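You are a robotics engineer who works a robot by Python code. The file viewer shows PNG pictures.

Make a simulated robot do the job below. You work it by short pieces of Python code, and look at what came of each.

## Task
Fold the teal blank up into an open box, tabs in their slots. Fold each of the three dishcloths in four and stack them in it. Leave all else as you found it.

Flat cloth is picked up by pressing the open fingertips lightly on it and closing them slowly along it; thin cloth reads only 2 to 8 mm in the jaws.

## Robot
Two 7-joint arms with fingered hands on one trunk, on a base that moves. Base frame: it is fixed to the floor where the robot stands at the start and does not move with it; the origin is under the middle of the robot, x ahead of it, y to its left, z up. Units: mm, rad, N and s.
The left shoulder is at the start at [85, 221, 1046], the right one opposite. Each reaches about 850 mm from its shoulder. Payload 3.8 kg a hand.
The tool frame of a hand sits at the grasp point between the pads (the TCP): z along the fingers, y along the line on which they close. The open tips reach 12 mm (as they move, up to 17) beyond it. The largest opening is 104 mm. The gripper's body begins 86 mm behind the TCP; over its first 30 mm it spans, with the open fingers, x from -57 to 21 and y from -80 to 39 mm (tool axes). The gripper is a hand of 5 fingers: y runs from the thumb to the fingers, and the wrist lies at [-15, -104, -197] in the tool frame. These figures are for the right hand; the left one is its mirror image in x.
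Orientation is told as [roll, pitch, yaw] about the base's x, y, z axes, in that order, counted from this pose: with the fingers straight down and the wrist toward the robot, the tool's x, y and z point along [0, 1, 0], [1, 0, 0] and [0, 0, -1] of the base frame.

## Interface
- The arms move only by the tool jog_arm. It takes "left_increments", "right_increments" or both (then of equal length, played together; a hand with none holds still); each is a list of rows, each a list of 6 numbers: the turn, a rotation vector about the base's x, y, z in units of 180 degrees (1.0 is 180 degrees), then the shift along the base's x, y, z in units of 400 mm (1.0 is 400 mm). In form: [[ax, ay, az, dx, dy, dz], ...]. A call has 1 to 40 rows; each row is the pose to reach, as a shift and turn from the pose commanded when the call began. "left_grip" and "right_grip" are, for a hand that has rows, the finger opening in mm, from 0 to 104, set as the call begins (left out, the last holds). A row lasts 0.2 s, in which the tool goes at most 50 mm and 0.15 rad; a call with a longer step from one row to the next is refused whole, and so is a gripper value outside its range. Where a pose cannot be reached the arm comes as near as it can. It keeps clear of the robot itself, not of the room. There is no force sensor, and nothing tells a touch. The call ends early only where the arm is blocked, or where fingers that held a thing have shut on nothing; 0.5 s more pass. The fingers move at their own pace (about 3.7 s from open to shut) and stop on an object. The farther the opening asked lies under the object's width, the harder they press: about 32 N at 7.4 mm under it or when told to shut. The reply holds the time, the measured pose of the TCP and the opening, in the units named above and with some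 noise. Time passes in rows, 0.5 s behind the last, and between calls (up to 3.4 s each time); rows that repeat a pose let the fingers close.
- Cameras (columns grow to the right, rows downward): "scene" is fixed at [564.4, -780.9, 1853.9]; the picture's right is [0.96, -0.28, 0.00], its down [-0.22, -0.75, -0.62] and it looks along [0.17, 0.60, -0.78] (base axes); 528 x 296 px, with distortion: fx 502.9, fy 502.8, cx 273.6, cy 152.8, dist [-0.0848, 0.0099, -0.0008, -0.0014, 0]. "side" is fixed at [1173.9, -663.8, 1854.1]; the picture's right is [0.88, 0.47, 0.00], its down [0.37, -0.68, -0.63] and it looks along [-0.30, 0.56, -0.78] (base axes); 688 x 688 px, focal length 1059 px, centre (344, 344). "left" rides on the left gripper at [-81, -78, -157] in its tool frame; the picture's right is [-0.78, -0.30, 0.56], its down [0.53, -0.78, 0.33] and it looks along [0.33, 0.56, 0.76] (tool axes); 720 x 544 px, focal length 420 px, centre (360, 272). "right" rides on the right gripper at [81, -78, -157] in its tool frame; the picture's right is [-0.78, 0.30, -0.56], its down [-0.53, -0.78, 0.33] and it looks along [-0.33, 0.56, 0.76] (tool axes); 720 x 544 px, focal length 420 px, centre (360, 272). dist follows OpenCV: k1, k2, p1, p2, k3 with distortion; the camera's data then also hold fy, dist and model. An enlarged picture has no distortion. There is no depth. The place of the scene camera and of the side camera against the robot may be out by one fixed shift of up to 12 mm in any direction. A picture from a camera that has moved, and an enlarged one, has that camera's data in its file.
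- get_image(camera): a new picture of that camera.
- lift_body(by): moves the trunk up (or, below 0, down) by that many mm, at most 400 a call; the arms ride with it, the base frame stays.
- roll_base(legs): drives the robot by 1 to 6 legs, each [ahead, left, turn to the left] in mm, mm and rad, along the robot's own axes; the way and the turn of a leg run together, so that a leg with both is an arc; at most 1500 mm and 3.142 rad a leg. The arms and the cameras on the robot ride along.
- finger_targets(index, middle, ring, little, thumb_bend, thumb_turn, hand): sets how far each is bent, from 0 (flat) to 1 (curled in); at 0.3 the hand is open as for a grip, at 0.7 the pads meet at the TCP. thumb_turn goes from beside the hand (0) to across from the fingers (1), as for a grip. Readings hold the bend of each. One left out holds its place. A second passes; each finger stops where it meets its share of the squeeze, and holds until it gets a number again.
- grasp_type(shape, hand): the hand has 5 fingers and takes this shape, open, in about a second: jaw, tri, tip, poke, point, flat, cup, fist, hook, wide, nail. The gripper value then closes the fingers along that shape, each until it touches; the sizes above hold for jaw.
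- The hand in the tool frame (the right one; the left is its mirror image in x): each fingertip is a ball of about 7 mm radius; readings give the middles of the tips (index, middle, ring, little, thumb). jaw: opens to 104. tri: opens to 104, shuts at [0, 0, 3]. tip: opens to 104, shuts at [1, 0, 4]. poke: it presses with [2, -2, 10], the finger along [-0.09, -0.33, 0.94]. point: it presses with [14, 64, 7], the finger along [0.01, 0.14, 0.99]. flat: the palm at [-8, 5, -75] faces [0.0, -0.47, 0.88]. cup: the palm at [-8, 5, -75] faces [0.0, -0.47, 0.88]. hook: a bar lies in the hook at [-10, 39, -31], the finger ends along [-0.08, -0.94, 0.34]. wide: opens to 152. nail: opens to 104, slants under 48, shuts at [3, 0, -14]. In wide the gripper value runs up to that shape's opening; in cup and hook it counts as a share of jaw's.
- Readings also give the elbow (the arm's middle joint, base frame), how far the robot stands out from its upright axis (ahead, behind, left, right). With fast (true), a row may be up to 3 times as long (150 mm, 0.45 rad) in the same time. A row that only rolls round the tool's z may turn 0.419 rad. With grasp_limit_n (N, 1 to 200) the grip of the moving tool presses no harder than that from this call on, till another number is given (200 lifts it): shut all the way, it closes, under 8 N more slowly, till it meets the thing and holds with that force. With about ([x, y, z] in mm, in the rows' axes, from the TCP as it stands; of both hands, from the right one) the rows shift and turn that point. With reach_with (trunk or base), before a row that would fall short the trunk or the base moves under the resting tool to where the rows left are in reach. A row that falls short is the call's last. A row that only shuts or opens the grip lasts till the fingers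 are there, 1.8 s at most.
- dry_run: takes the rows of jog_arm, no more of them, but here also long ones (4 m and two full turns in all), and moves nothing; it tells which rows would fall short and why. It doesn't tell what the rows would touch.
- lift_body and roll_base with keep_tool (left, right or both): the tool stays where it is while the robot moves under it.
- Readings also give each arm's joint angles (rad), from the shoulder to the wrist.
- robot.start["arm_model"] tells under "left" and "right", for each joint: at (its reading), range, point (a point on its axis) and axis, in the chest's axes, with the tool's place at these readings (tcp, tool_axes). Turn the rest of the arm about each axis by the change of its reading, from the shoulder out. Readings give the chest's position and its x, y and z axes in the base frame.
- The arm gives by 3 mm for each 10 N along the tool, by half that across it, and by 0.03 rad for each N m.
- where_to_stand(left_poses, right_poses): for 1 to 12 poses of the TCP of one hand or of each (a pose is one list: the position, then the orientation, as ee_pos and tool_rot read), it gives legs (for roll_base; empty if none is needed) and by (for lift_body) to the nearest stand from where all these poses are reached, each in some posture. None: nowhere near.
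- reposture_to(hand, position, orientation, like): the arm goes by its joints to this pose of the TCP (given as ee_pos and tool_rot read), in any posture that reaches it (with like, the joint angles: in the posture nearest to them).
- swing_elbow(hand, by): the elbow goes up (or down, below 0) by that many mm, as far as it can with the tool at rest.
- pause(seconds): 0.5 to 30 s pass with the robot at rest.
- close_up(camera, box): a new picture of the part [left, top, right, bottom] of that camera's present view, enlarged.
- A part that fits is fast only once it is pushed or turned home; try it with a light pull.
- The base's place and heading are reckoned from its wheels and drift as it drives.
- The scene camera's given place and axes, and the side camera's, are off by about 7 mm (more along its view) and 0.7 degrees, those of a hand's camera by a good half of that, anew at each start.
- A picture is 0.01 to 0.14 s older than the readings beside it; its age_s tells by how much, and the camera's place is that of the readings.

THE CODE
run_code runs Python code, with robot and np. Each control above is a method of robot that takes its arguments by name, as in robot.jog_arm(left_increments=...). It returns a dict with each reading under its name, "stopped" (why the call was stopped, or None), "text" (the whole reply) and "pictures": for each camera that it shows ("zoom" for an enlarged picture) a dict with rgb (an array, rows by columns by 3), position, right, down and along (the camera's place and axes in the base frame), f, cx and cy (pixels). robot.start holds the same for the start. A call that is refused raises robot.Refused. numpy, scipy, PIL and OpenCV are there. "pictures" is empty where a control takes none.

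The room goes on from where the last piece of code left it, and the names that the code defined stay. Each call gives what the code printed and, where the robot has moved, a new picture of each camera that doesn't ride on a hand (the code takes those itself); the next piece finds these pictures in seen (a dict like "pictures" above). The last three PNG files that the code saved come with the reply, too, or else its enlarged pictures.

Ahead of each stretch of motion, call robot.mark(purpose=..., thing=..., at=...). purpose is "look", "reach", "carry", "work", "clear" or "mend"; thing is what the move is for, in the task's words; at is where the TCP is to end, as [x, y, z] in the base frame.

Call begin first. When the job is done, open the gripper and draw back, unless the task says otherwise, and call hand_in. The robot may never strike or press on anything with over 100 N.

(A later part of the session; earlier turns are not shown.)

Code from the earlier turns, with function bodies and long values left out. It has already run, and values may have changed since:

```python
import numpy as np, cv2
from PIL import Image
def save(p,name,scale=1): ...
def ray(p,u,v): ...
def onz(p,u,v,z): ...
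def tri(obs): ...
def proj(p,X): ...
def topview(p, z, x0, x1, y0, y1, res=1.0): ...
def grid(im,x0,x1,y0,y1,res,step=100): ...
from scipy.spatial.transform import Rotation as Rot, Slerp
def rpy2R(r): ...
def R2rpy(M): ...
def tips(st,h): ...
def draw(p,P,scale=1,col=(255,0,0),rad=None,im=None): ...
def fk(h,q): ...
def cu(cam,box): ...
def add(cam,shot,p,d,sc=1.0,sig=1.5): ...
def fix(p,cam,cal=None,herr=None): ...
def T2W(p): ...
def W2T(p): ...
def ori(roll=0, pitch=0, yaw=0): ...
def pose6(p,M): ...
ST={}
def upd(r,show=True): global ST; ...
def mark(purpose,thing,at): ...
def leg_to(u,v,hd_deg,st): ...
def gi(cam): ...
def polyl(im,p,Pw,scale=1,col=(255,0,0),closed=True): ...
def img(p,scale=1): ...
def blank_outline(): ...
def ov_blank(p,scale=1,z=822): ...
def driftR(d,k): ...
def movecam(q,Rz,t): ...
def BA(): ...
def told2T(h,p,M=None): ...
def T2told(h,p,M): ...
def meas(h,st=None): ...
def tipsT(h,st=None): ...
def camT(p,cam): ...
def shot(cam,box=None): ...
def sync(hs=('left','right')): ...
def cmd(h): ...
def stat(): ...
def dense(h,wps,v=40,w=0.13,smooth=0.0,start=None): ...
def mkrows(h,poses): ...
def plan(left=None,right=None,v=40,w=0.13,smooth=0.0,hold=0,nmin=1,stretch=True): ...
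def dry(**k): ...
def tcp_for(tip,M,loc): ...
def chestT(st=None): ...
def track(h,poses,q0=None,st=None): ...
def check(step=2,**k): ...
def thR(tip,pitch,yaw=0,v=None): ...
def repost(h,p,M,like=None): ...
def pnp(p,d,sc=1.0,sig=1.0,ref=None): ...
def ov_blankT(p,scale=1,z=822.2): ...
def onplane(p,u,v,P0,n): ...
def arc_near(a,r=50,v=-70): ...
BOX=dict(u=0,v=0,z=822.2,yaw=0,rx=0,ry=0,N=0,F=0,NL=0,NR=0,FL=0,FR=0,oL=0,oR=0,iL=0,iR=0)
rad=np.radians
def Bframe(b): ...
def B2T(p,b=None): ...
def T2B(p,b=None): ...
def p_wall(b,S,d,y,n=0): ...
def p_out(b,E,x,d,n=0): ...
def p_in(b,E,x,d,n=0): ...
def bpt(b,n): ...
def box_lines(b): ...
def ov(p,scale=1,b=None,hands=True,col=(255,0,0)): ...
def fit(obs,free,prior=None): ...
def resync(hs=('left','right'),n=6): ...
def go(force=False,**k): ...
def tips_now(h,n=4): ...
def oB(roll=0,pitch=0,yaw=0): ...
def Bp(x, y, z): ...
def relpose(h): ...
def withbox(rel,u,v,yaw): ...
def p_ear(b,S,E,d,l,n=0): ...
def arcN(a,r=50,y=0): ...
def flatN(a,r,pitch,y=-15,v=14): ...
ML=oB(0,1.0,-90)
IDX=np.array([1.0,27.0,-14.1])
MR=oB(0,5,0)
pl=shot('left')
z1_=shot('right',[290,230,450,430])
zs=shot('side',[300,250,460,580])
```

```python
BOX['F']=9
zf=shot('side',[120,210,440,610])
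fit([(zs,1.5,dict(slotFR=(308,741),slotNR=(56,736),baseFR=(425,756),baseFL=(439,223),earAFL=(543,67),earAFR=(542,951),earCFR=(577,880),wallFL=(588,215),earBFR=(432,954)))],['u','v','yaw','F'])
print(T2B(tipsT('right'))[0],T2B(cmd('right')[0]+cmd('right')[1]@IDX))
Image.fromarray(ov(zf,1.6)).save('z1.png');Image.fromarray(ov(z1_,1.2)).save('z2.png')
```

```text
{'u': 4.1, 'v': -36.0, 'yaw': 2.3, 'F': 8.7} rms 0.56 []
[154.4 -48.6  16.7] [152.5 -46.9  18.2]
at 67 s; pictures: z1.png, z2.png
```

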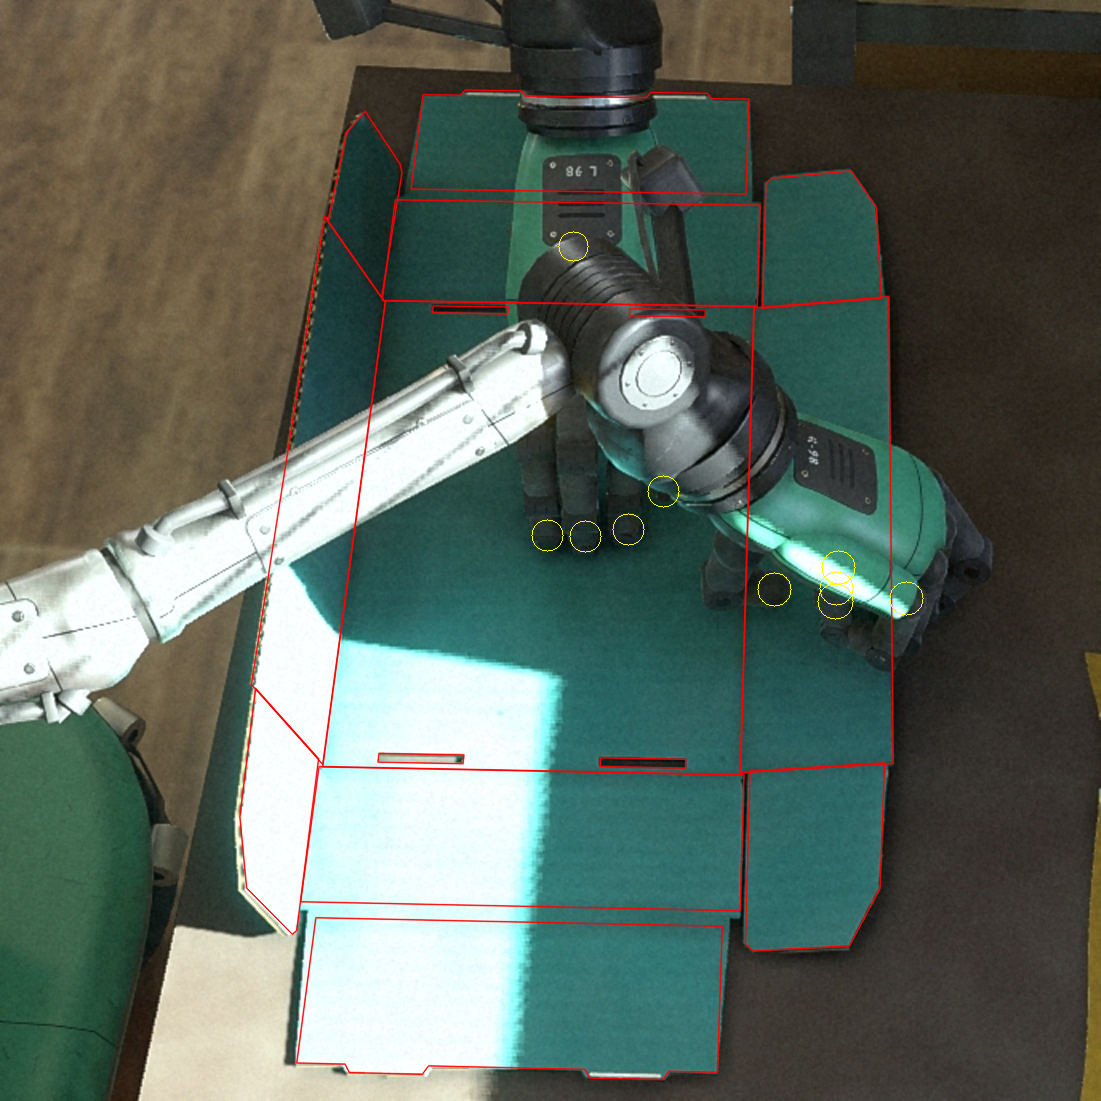

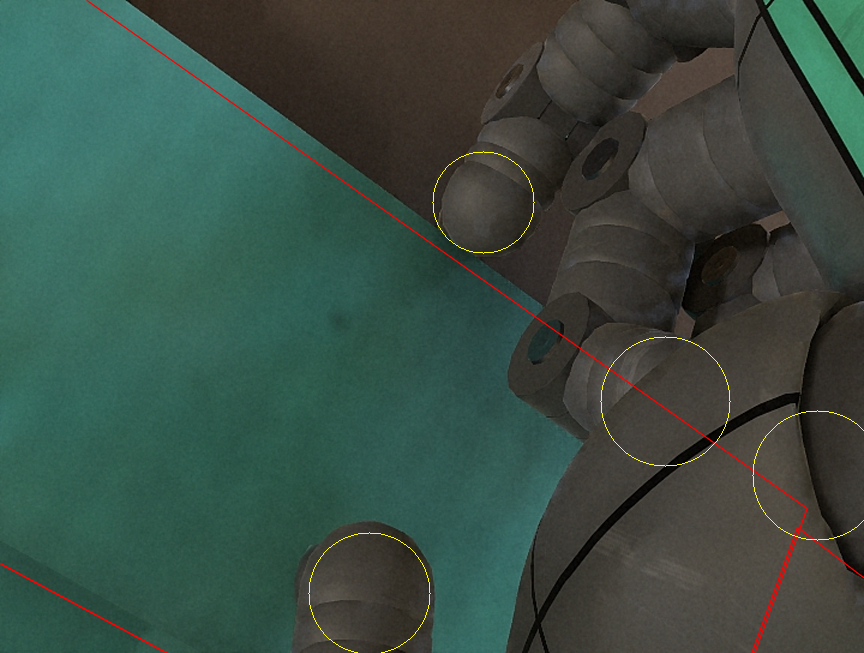

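```python
NPT=IDX+[0,-3,8]
def arcF(a,r,y=-47,z0=0): return Bp(88+r*np.cos(rad(a)),y,z0+r*np.sin(rad(a)))
def nailF(a,r,pitch,v=4,pt=None,y=-47): M=oB(0,pitch,0); return (tcp_for(arcF(a,r,y),M,NPT if pt is None else pt),M,v)
go(right=[nailF(16,61,2),nailF(23,60.5,-2),nailF(30,60,-6),nailF(37,60,-10)],smooth=0.3)
print(ST['right_fingertips'],T2B(tipsT('right'))[0])
BOX['F']=35
z1_=shot('right',[290,230,450,430]); Image.fromarray(ov(z1_,1.5)).save('z2.png')
zs=shot('side',[120,210,440,610]); Image.fromarray(ov(zs,1.6)).save('z1.png')
```

```text
left T [  5.5  34.6 814.3] [  0.7  -1.2 -86.4] lag [ 0.1 -4.2 13.1] [-2.2 -0.8 -0.5] w 152.0 wide [0.14, 0.17, 0.13, 0.0, 0.0, 1.0] q [0.99, 0.52, -0.99, 1.37, 1.47, -1.18, -0.94] elb [-261.  322. 1012.]
right T [119.8 -79.2 848.6] [  0.1 -10.    2.2] lag [0.4 0.2 0.5] [ 0.1 -0.  -0.1] w 40.2 nail [0.65, 0.93, 0.95, 0.96, 0.43, 1.0] q [0.99, 0.35, -0.99, 1.41, 0.28, -1.12, 0.86] elb [-255. -322. 1001.]
t 69.1 base T [-523.5  -18.9] -0.7 chest [-520.6  -20.2 1175.3] bow 6.5 [-247.0, 210.0]
[[0.7, 26.6, -14.2], [-8.9, -4.8, -47.0], [-24.9, -6.8, -54.5], [-36.5, -8.1, -62.3], [2.3, -28.0, -15.8]] [137.4 -47.4  45.1]
at 69 s; pictures: scene, side, z2.png, z1.png
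```

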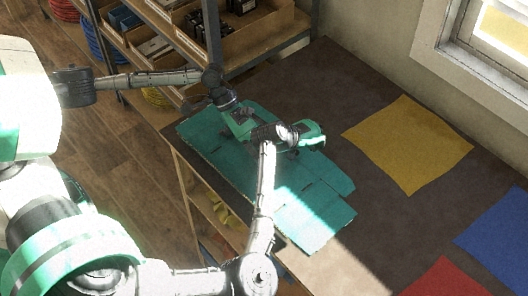

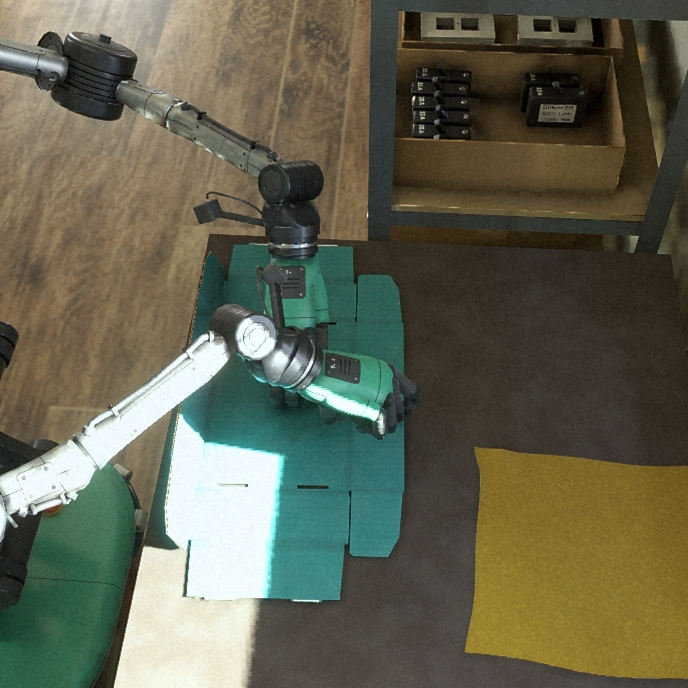

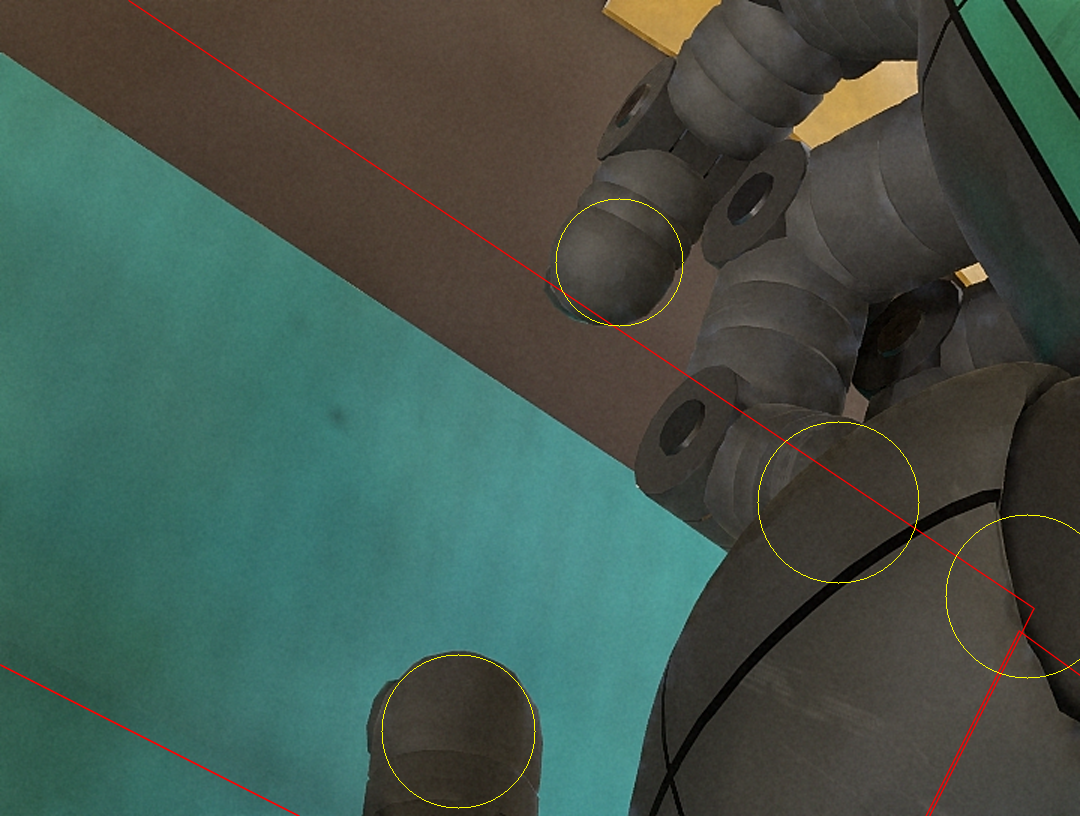

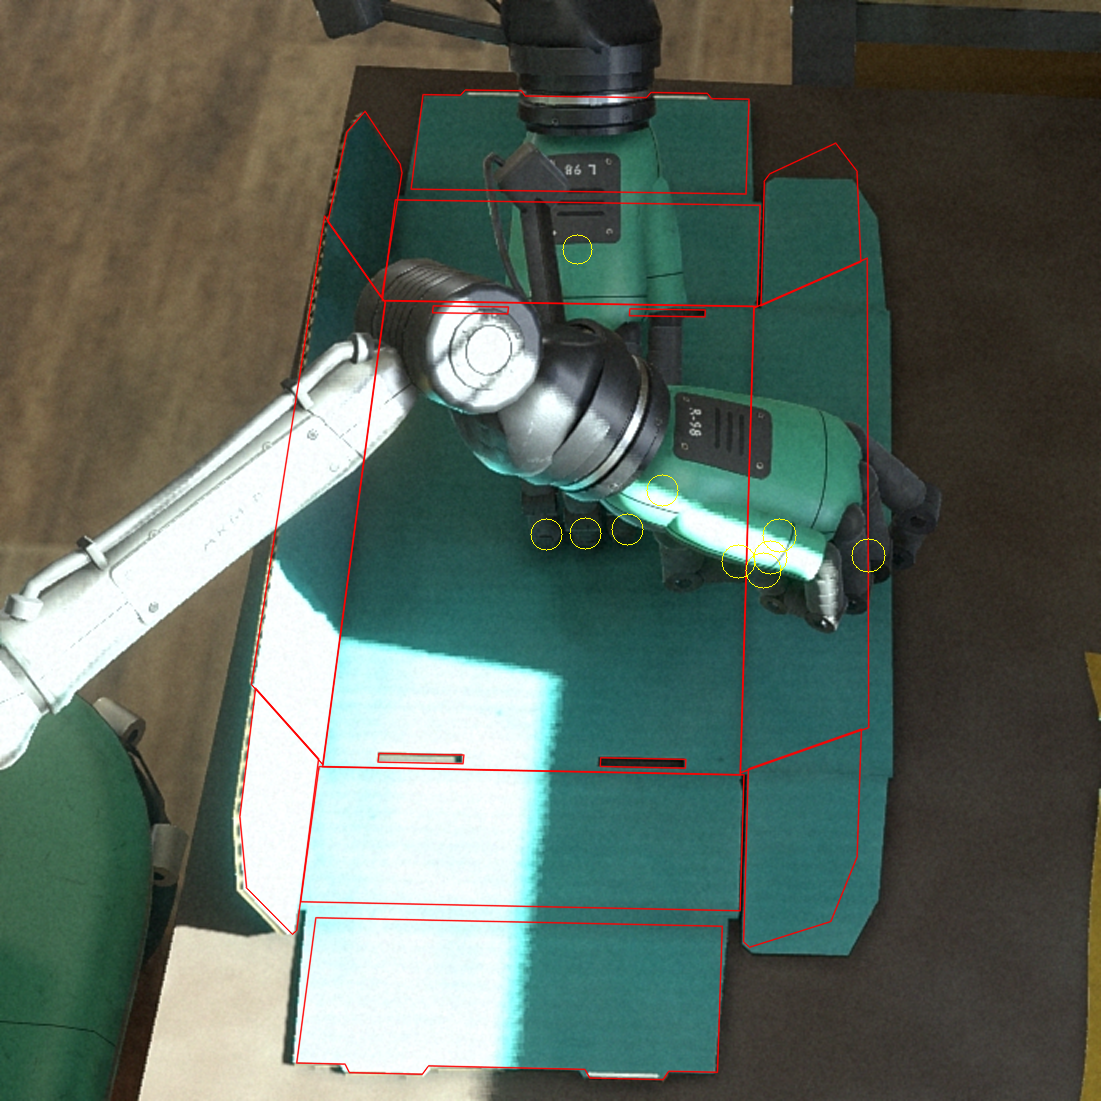

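```python
BOX['F']=0
mark('mend','teal blank, far wall',Bp(150,-40,30))
upd(robot.grasp_type(shape='hook',hand='right'),False)
G=np.array([2.4,81,-11.9]); MG=oB(0,0,-45)
edge=Bp(-86-63*np.cos(rad(70))-1.2,-10,63*np.sin(rad(70))); print(edge)
p0=cmd('left')[0]
MR=oB(0,0,0)
go(left=[(p0+[0,0,30],None,15),(Bp(-20,74,75),oB(0,0,-80)),(tcp_for(edge+[0,0,28],MG,G),MG),(tcp_for(edge+[0,0,14],MG,G),MG,8)],right=[(Bp(148,-40,28),MR,8)],smooth=0.6)
print(ST['right_fingertips'],ST['left_fingertips']); HOOK=np.array(ST['right_fingertips'])
pl=shot('left'); pr=shot('right'); zs=shot('side',[120,210,440,610])
Image.fromarray(ov(pl,1.3)).save('z1.png');Image.fromarray(ov(pr,1.3)).save('z2.png');Image.fromarray(ov(zs,1.6)).save('z3.png')
```

```text
[-104.1  -50.3  881.4]
left T [-165.9    2.6  883.6] [  0.   -0.1 -42.8] lag [-0.7 -0.3  0.1] [-0.1 -0.1 -0.1] w 151.5 wide [0.14, 0.16, 0.13, 0.0, 0.0, 1.0] q [0.78, 0.78, -1.06, 2.39, 0.64, -1.32, 0.61] elb [-323.  387. 1003.]
right T [153.7 -69.5 850.3] [0.3 0.2 2.3] lag [0.1 0.5 0.1] [0.3 0.2 0. ] w 40.0 hook [0.59, 0.53, 0.58, 0.67, 0.75, 0.14] q [1.15, 0.17, -0.95, 1.03, 0.48, -1.15, 0.66] elb [-222. -269. 1035.]
t 74.1 base T [-523.5  -19. ] -0.7 chest [-518.3  -20.2 1175.1] bow 6.7 [-247.0, 210.0]
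[[8.3, 33.2, -17.0], [-10.5, 37.4, -9.0], [-28.5, 30.7, -15.3], [-47.2, 21.5, -29.7], [49.0, 47.5, -42.0]] [[-6.6, 83.1, -14.4], [11.0, 83.3, -12.8], [28.6, 82.3, -16.6], [44.5, 77.8, -37.6], [-0.5, -83.3, -15.2]]
at 74 s; pictures: scene, side, z1.png, z2.png, z3.png
```

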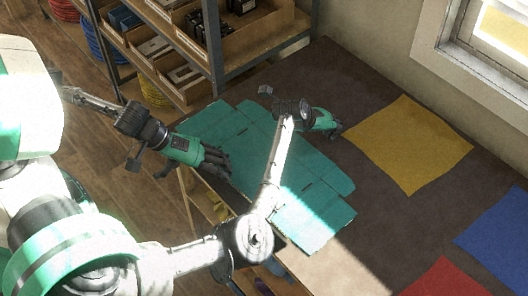

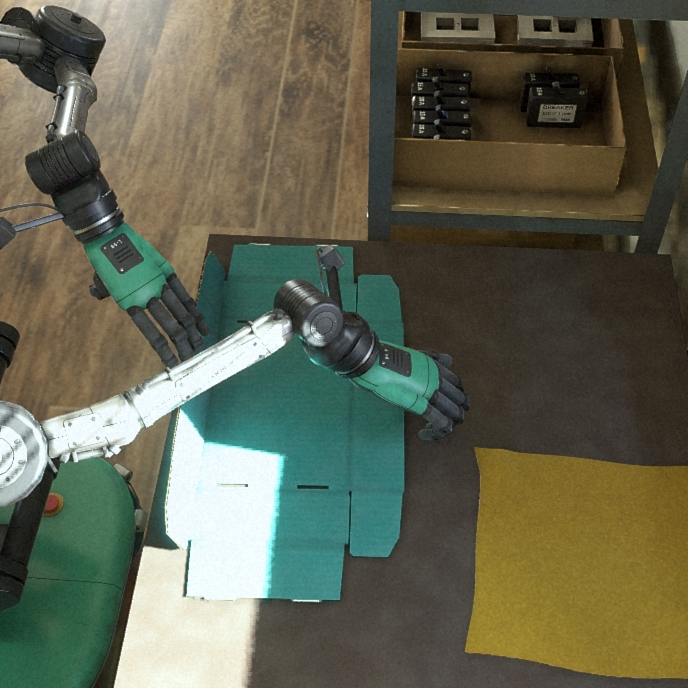

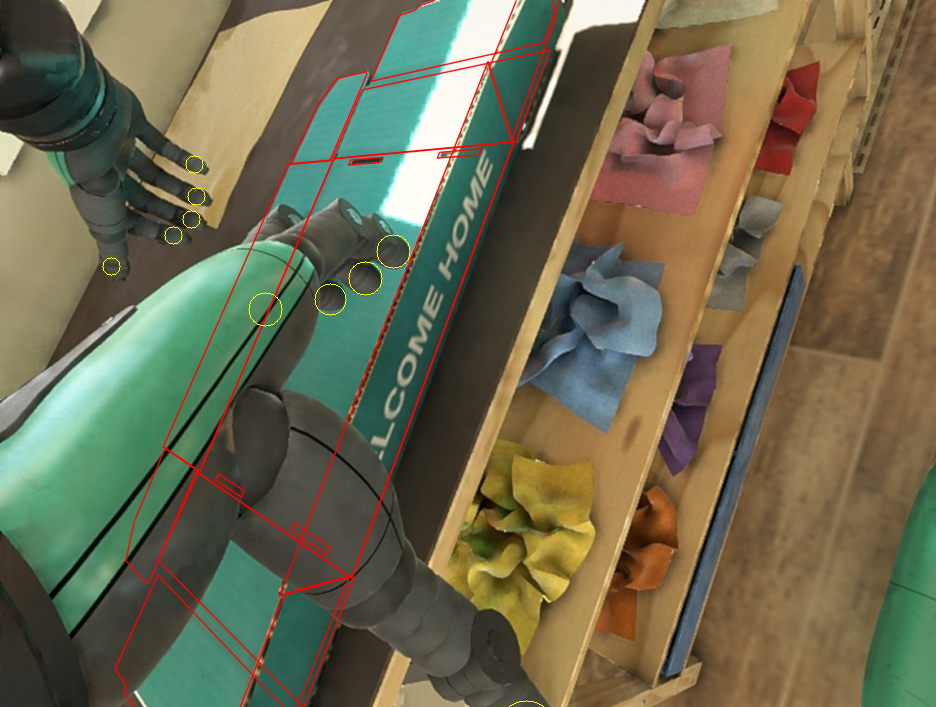

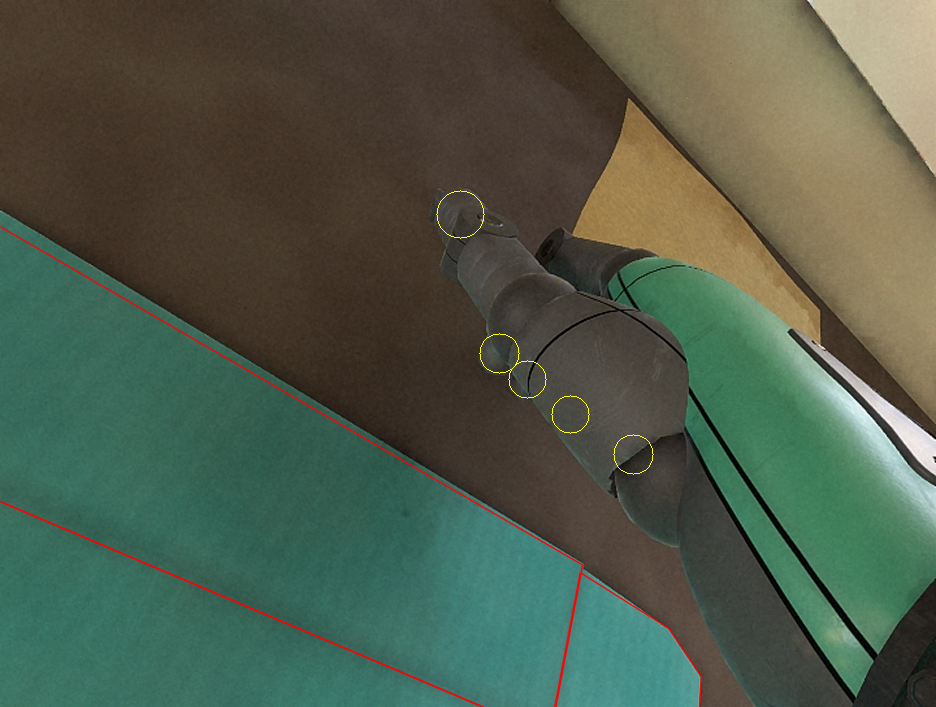

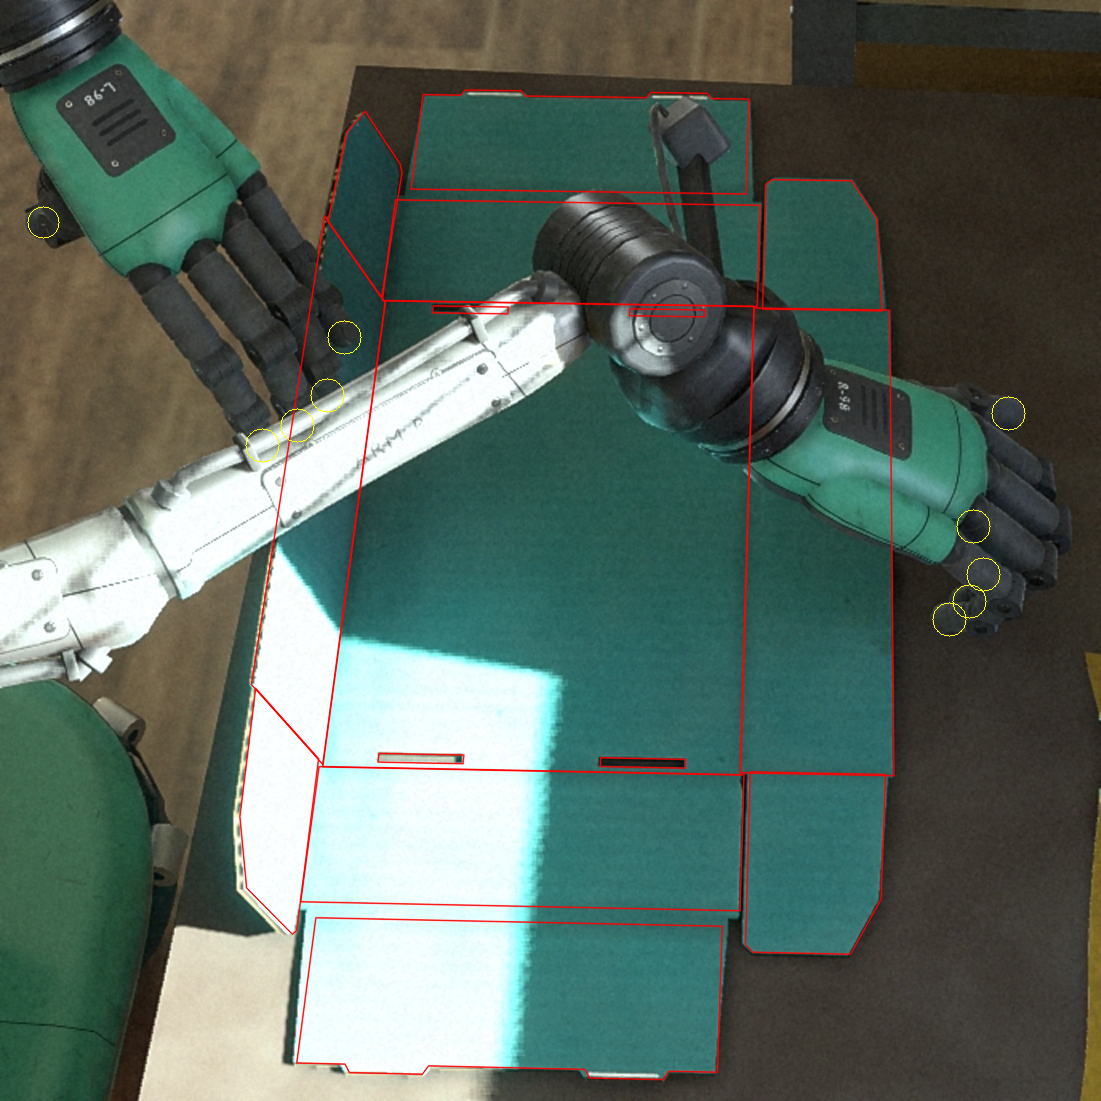

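```python
upd(robot.finger_targets(little=0.3,thumb_bend=0.35,hand='right'),False)
G=np.array([2.2,83.2,-13.6]); ex=Rot.from_euler('z',rad(BOX['yaw'])).as_matrix()[:,0]
mark('work','teal blank, near wall',tcp_for(edge-13*ex+[0,0,-2],MG,G))
HM=np.array([-10.5,37.4,-9.0]); MR=oB(0,0,0)
go(left=[(tcp_for(edge+[0,0,5.5],MG,G),MG,3),(tcp_for(edge-5*ex+[0,0,1.5],MG,G),MG,3),(tcp_for(edge-12*ex+[0,0,-2],MG,G),MG,3)],right=[(tcp_for(Bp(175,-48,9),MR,HM),MR,8)])
print(ST['right_fingertips'],T2B(tipsT('right')))
pl=shot('left'); pr=shot('right'); zs=shot('side',[120,210,440,610])
Image.fromarray(ov(pl,1.3)).save('z1.png');Image.fromarray(ov(pr,1.3)).save('z2.png');Image.fromarray(ov(zs,1.6)).save('z3.png')
```

```text
left T [-178.7    3.9  866.5] [  0.   -0.1 -42.8] lag [ 0.  -0.1  0.7] [-0.1 -0.1 -0.1] w 151.5 wide [0.14, 0.16, 0.13, 0.0, 0.0, 1.0] q [0.73, 0.81, -1.09, 2.41, 0.57, -1.29, 0.63] elb [-335.  392.  998.]
right T [143.  -68.  821.7] [0.2 0.2 2.3] lag [-0.1 -0.  -0.5] [0.2 0.2 0. ] w 107.2 fingers [0.59, 0.53, 0.58, 0.3, 0.36, 0.13] q [1.1, 0.19, -0.99, 1.05, 0.46, -1.11, 0.7] elb [-229. -275. 1024.]
t 77.8 base T [-523.5  -19. ] -0.7 chest [-518.2  -20.  1175. ] bow 6.7 [-247.0, 210.0]
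[[8.3, 33.2, -17.0], [-10.5, 37.4, -9.0], [-28.5, 30.7, -15.3], [-46.8, 56.2, -18.9], [101.2, -31.6, -59.4]] [[170.7 -29.4  16.7]
 [174.9 -48.1   8.6]
 [168.2 -66.1  14.7]
 [193.7 -84.5  18.2]
 [105.9  63.2  59.9]]
at 78 s; pictures: scene, side, z1.png, z2.png, z3.png
```

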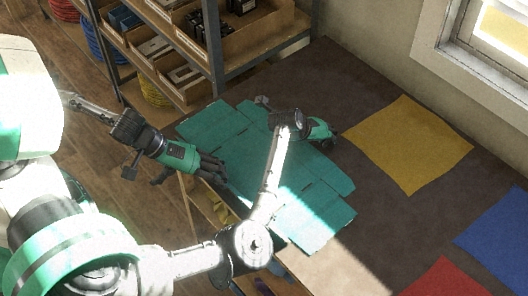

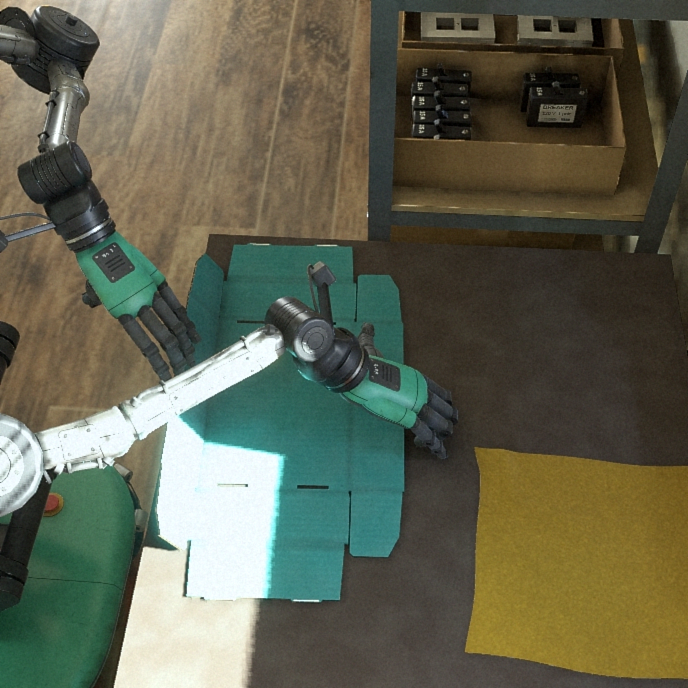

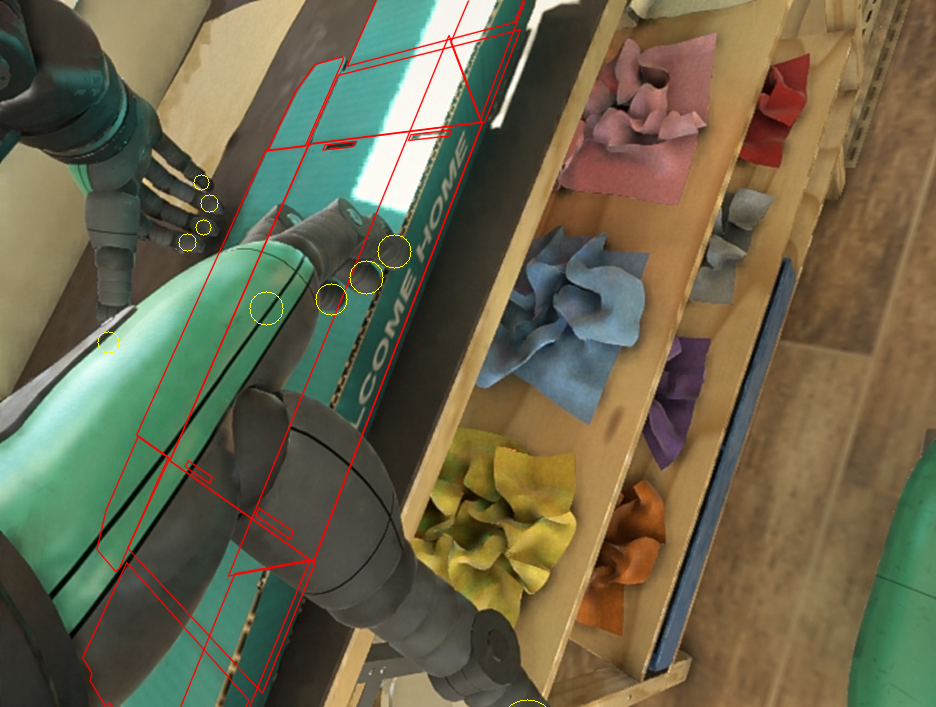

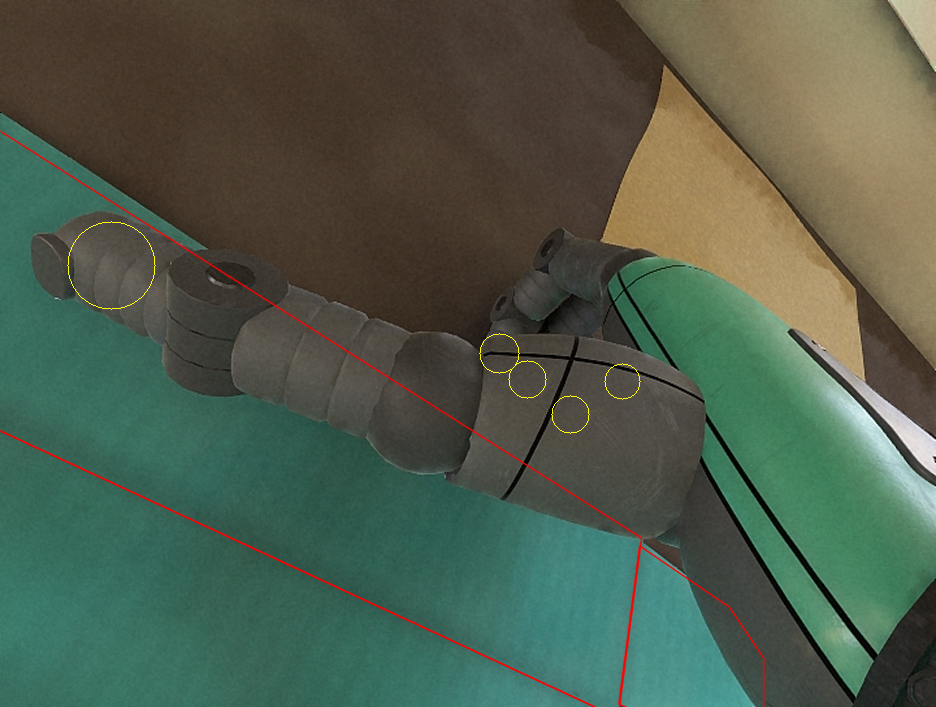

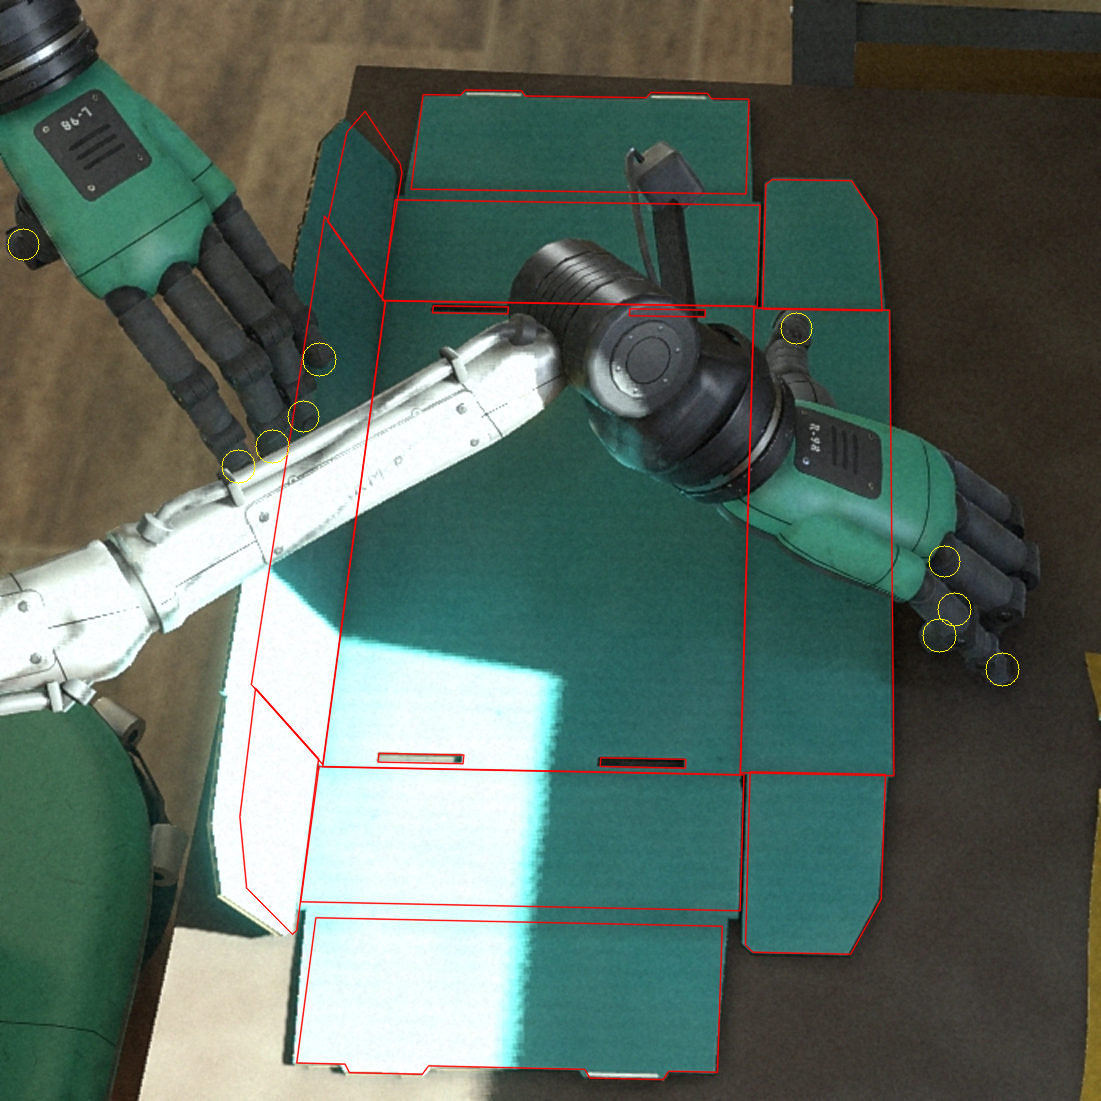

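```python
go(left=[(tcp_for(edge-22*ex+[0,0,-10.5],MG,G),MG,3.5)])
pl=shot('left'); pr=shot('right'); zs=shot('side',[120,210,440,610])
BOX['N']=45
Image.fromarray(ov(pl,1.3)).save('z1.png');Image.fromarray(ov(zs,1.6)).save('z3.png')
```

```text
left T [-189.     3.8  857.7] [  0.   -0.3 -42.8] lag [-0.2  0.2  0.4] [-0.2 -0.2 -0.1] w 151.5 wide [0.14, 0.16, 0.13, 0.0, 0.0, 1.0] q [0.7, 0.82, -1.11, 2.42, 0.52, -1.28, 0.64] elb [-342.  394.  995.]
right T [142.9 -67.9 821.8] [0.3 0.2 2.3] lag [-0.2  0.1 -0.4] [0.3 0.2 0. ] w 107.2 fingers [0.59, 0.53, 0.58, 0.31, 0.36, 0.13] q [1.1, 0.19, -0.99, 1.05, 0.46, -1.11, 0.7] elb [-229. -275. 1024.]
t 78.9 base T [-523.5  -19. ] -0.7 chest [-518.3  -20.1 1175. ] bow 6.7 [-247.0, 210.0]
at 79 s; pictures: scene, side, z1.png, z3.png
```

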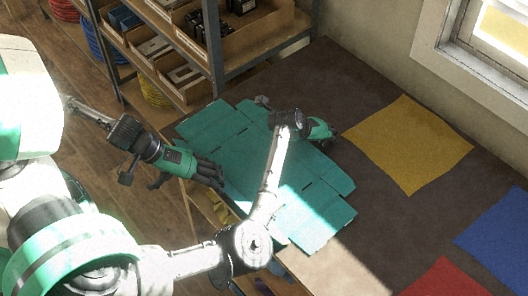

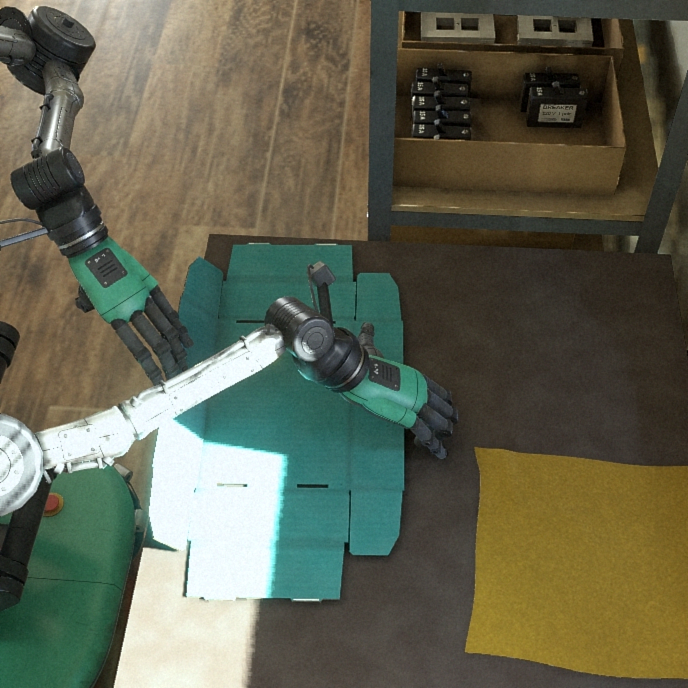

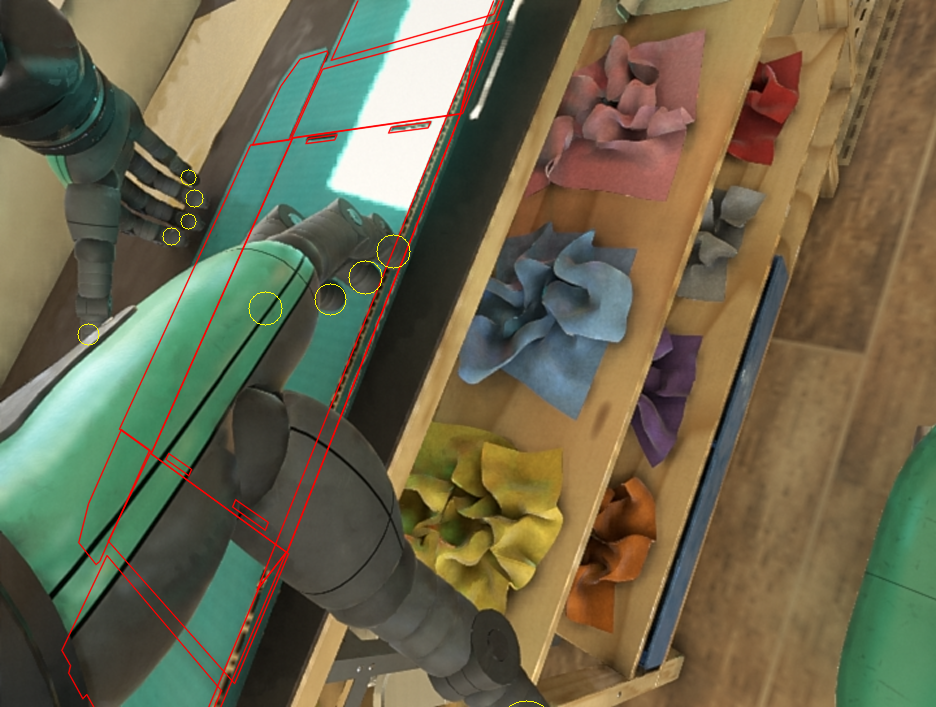

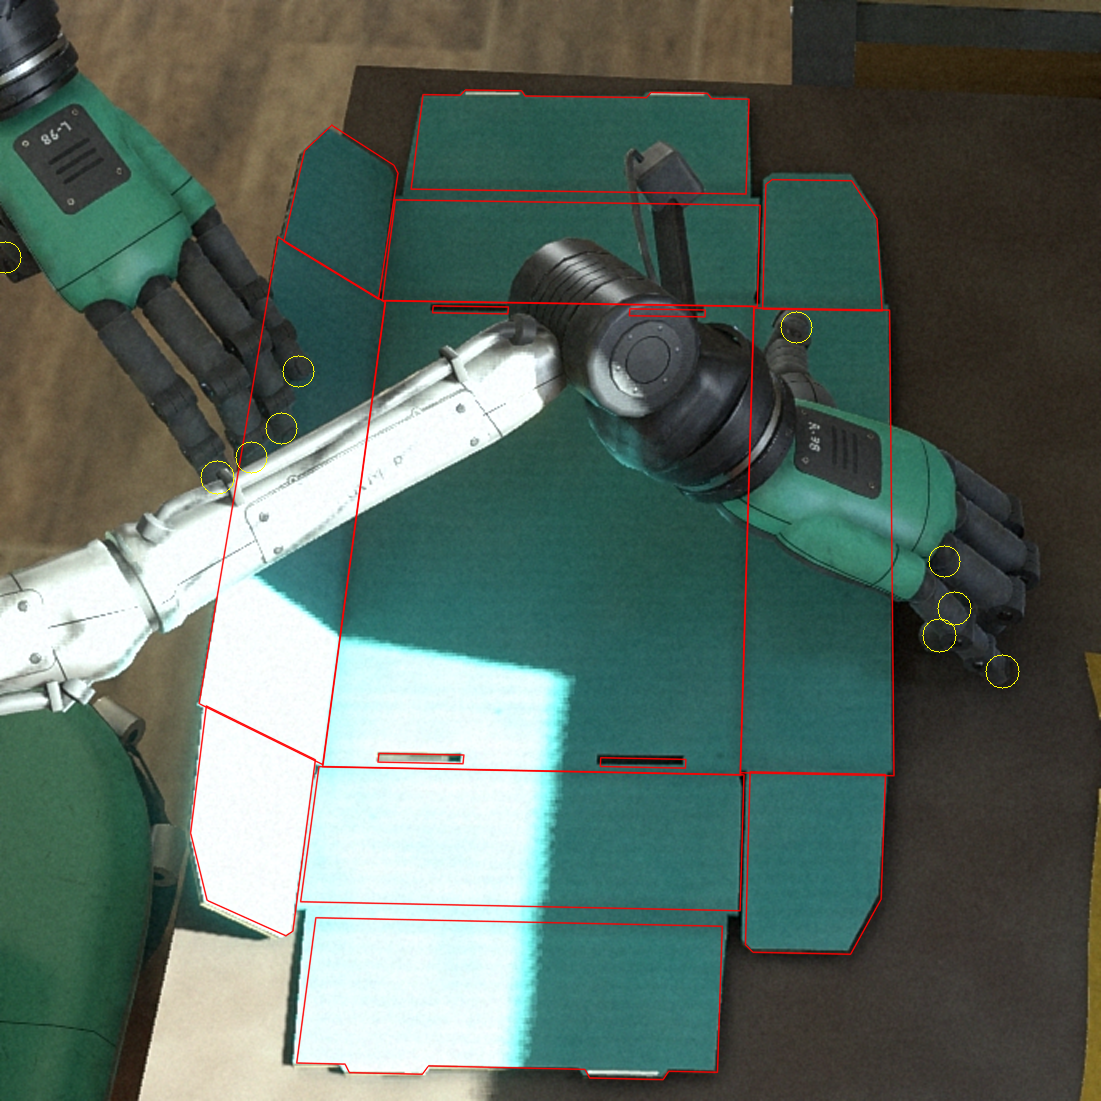

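```python
go(left=[(tcp_for(edge-30*ex+[0,0,-20.5],MG,G),MG,3.5)])
pl=shot('left'); pr=shot('right'); zs=shot('side',[120,210,440,610])
Image.fromarray(ov(pl,1.3)).save('z1.png');Image.fromarray(ov(zs,1.6)).save('z3.png');Image.fromarray(ov(pr,1.3)).save('z2.png')
```

```text
left T [-197.1    3.   847.8] [  0.   -0.2 -42.8] lag [-0.4 -0.2  0.5] [-0.1 -0.1 -0.1] w 151.5 wide [0.14, 0.16, 0.13, 0.0, 0.0, 1.0] q [0.67, 0.82, -1.13, 2.43, 0.48, -1.26, 0.65] elb [-348.  395.  992.]
right T [143.  -67.9 821.8] [0.2 0.2 2.3] lag [-0.1  0.  -0.4] [0.2 0.2 0. ] w 107.2 fingers [0.59, 0.53, 0.58, 0.31, 0.36, 0.13] q [1.1, 0.19, -0.99, 1.05, 0.46, -1.11, 0.7] elb [-229. -275. 1024.]
t 80.2 base T [-523.5  -19. ] -0.7 chest [-518.2  -20.  1175. ] bow 6.7 [-247.0, 210.0]
at 80 s; pictures: scene, side, z1.png, z3.png, z2.png
```

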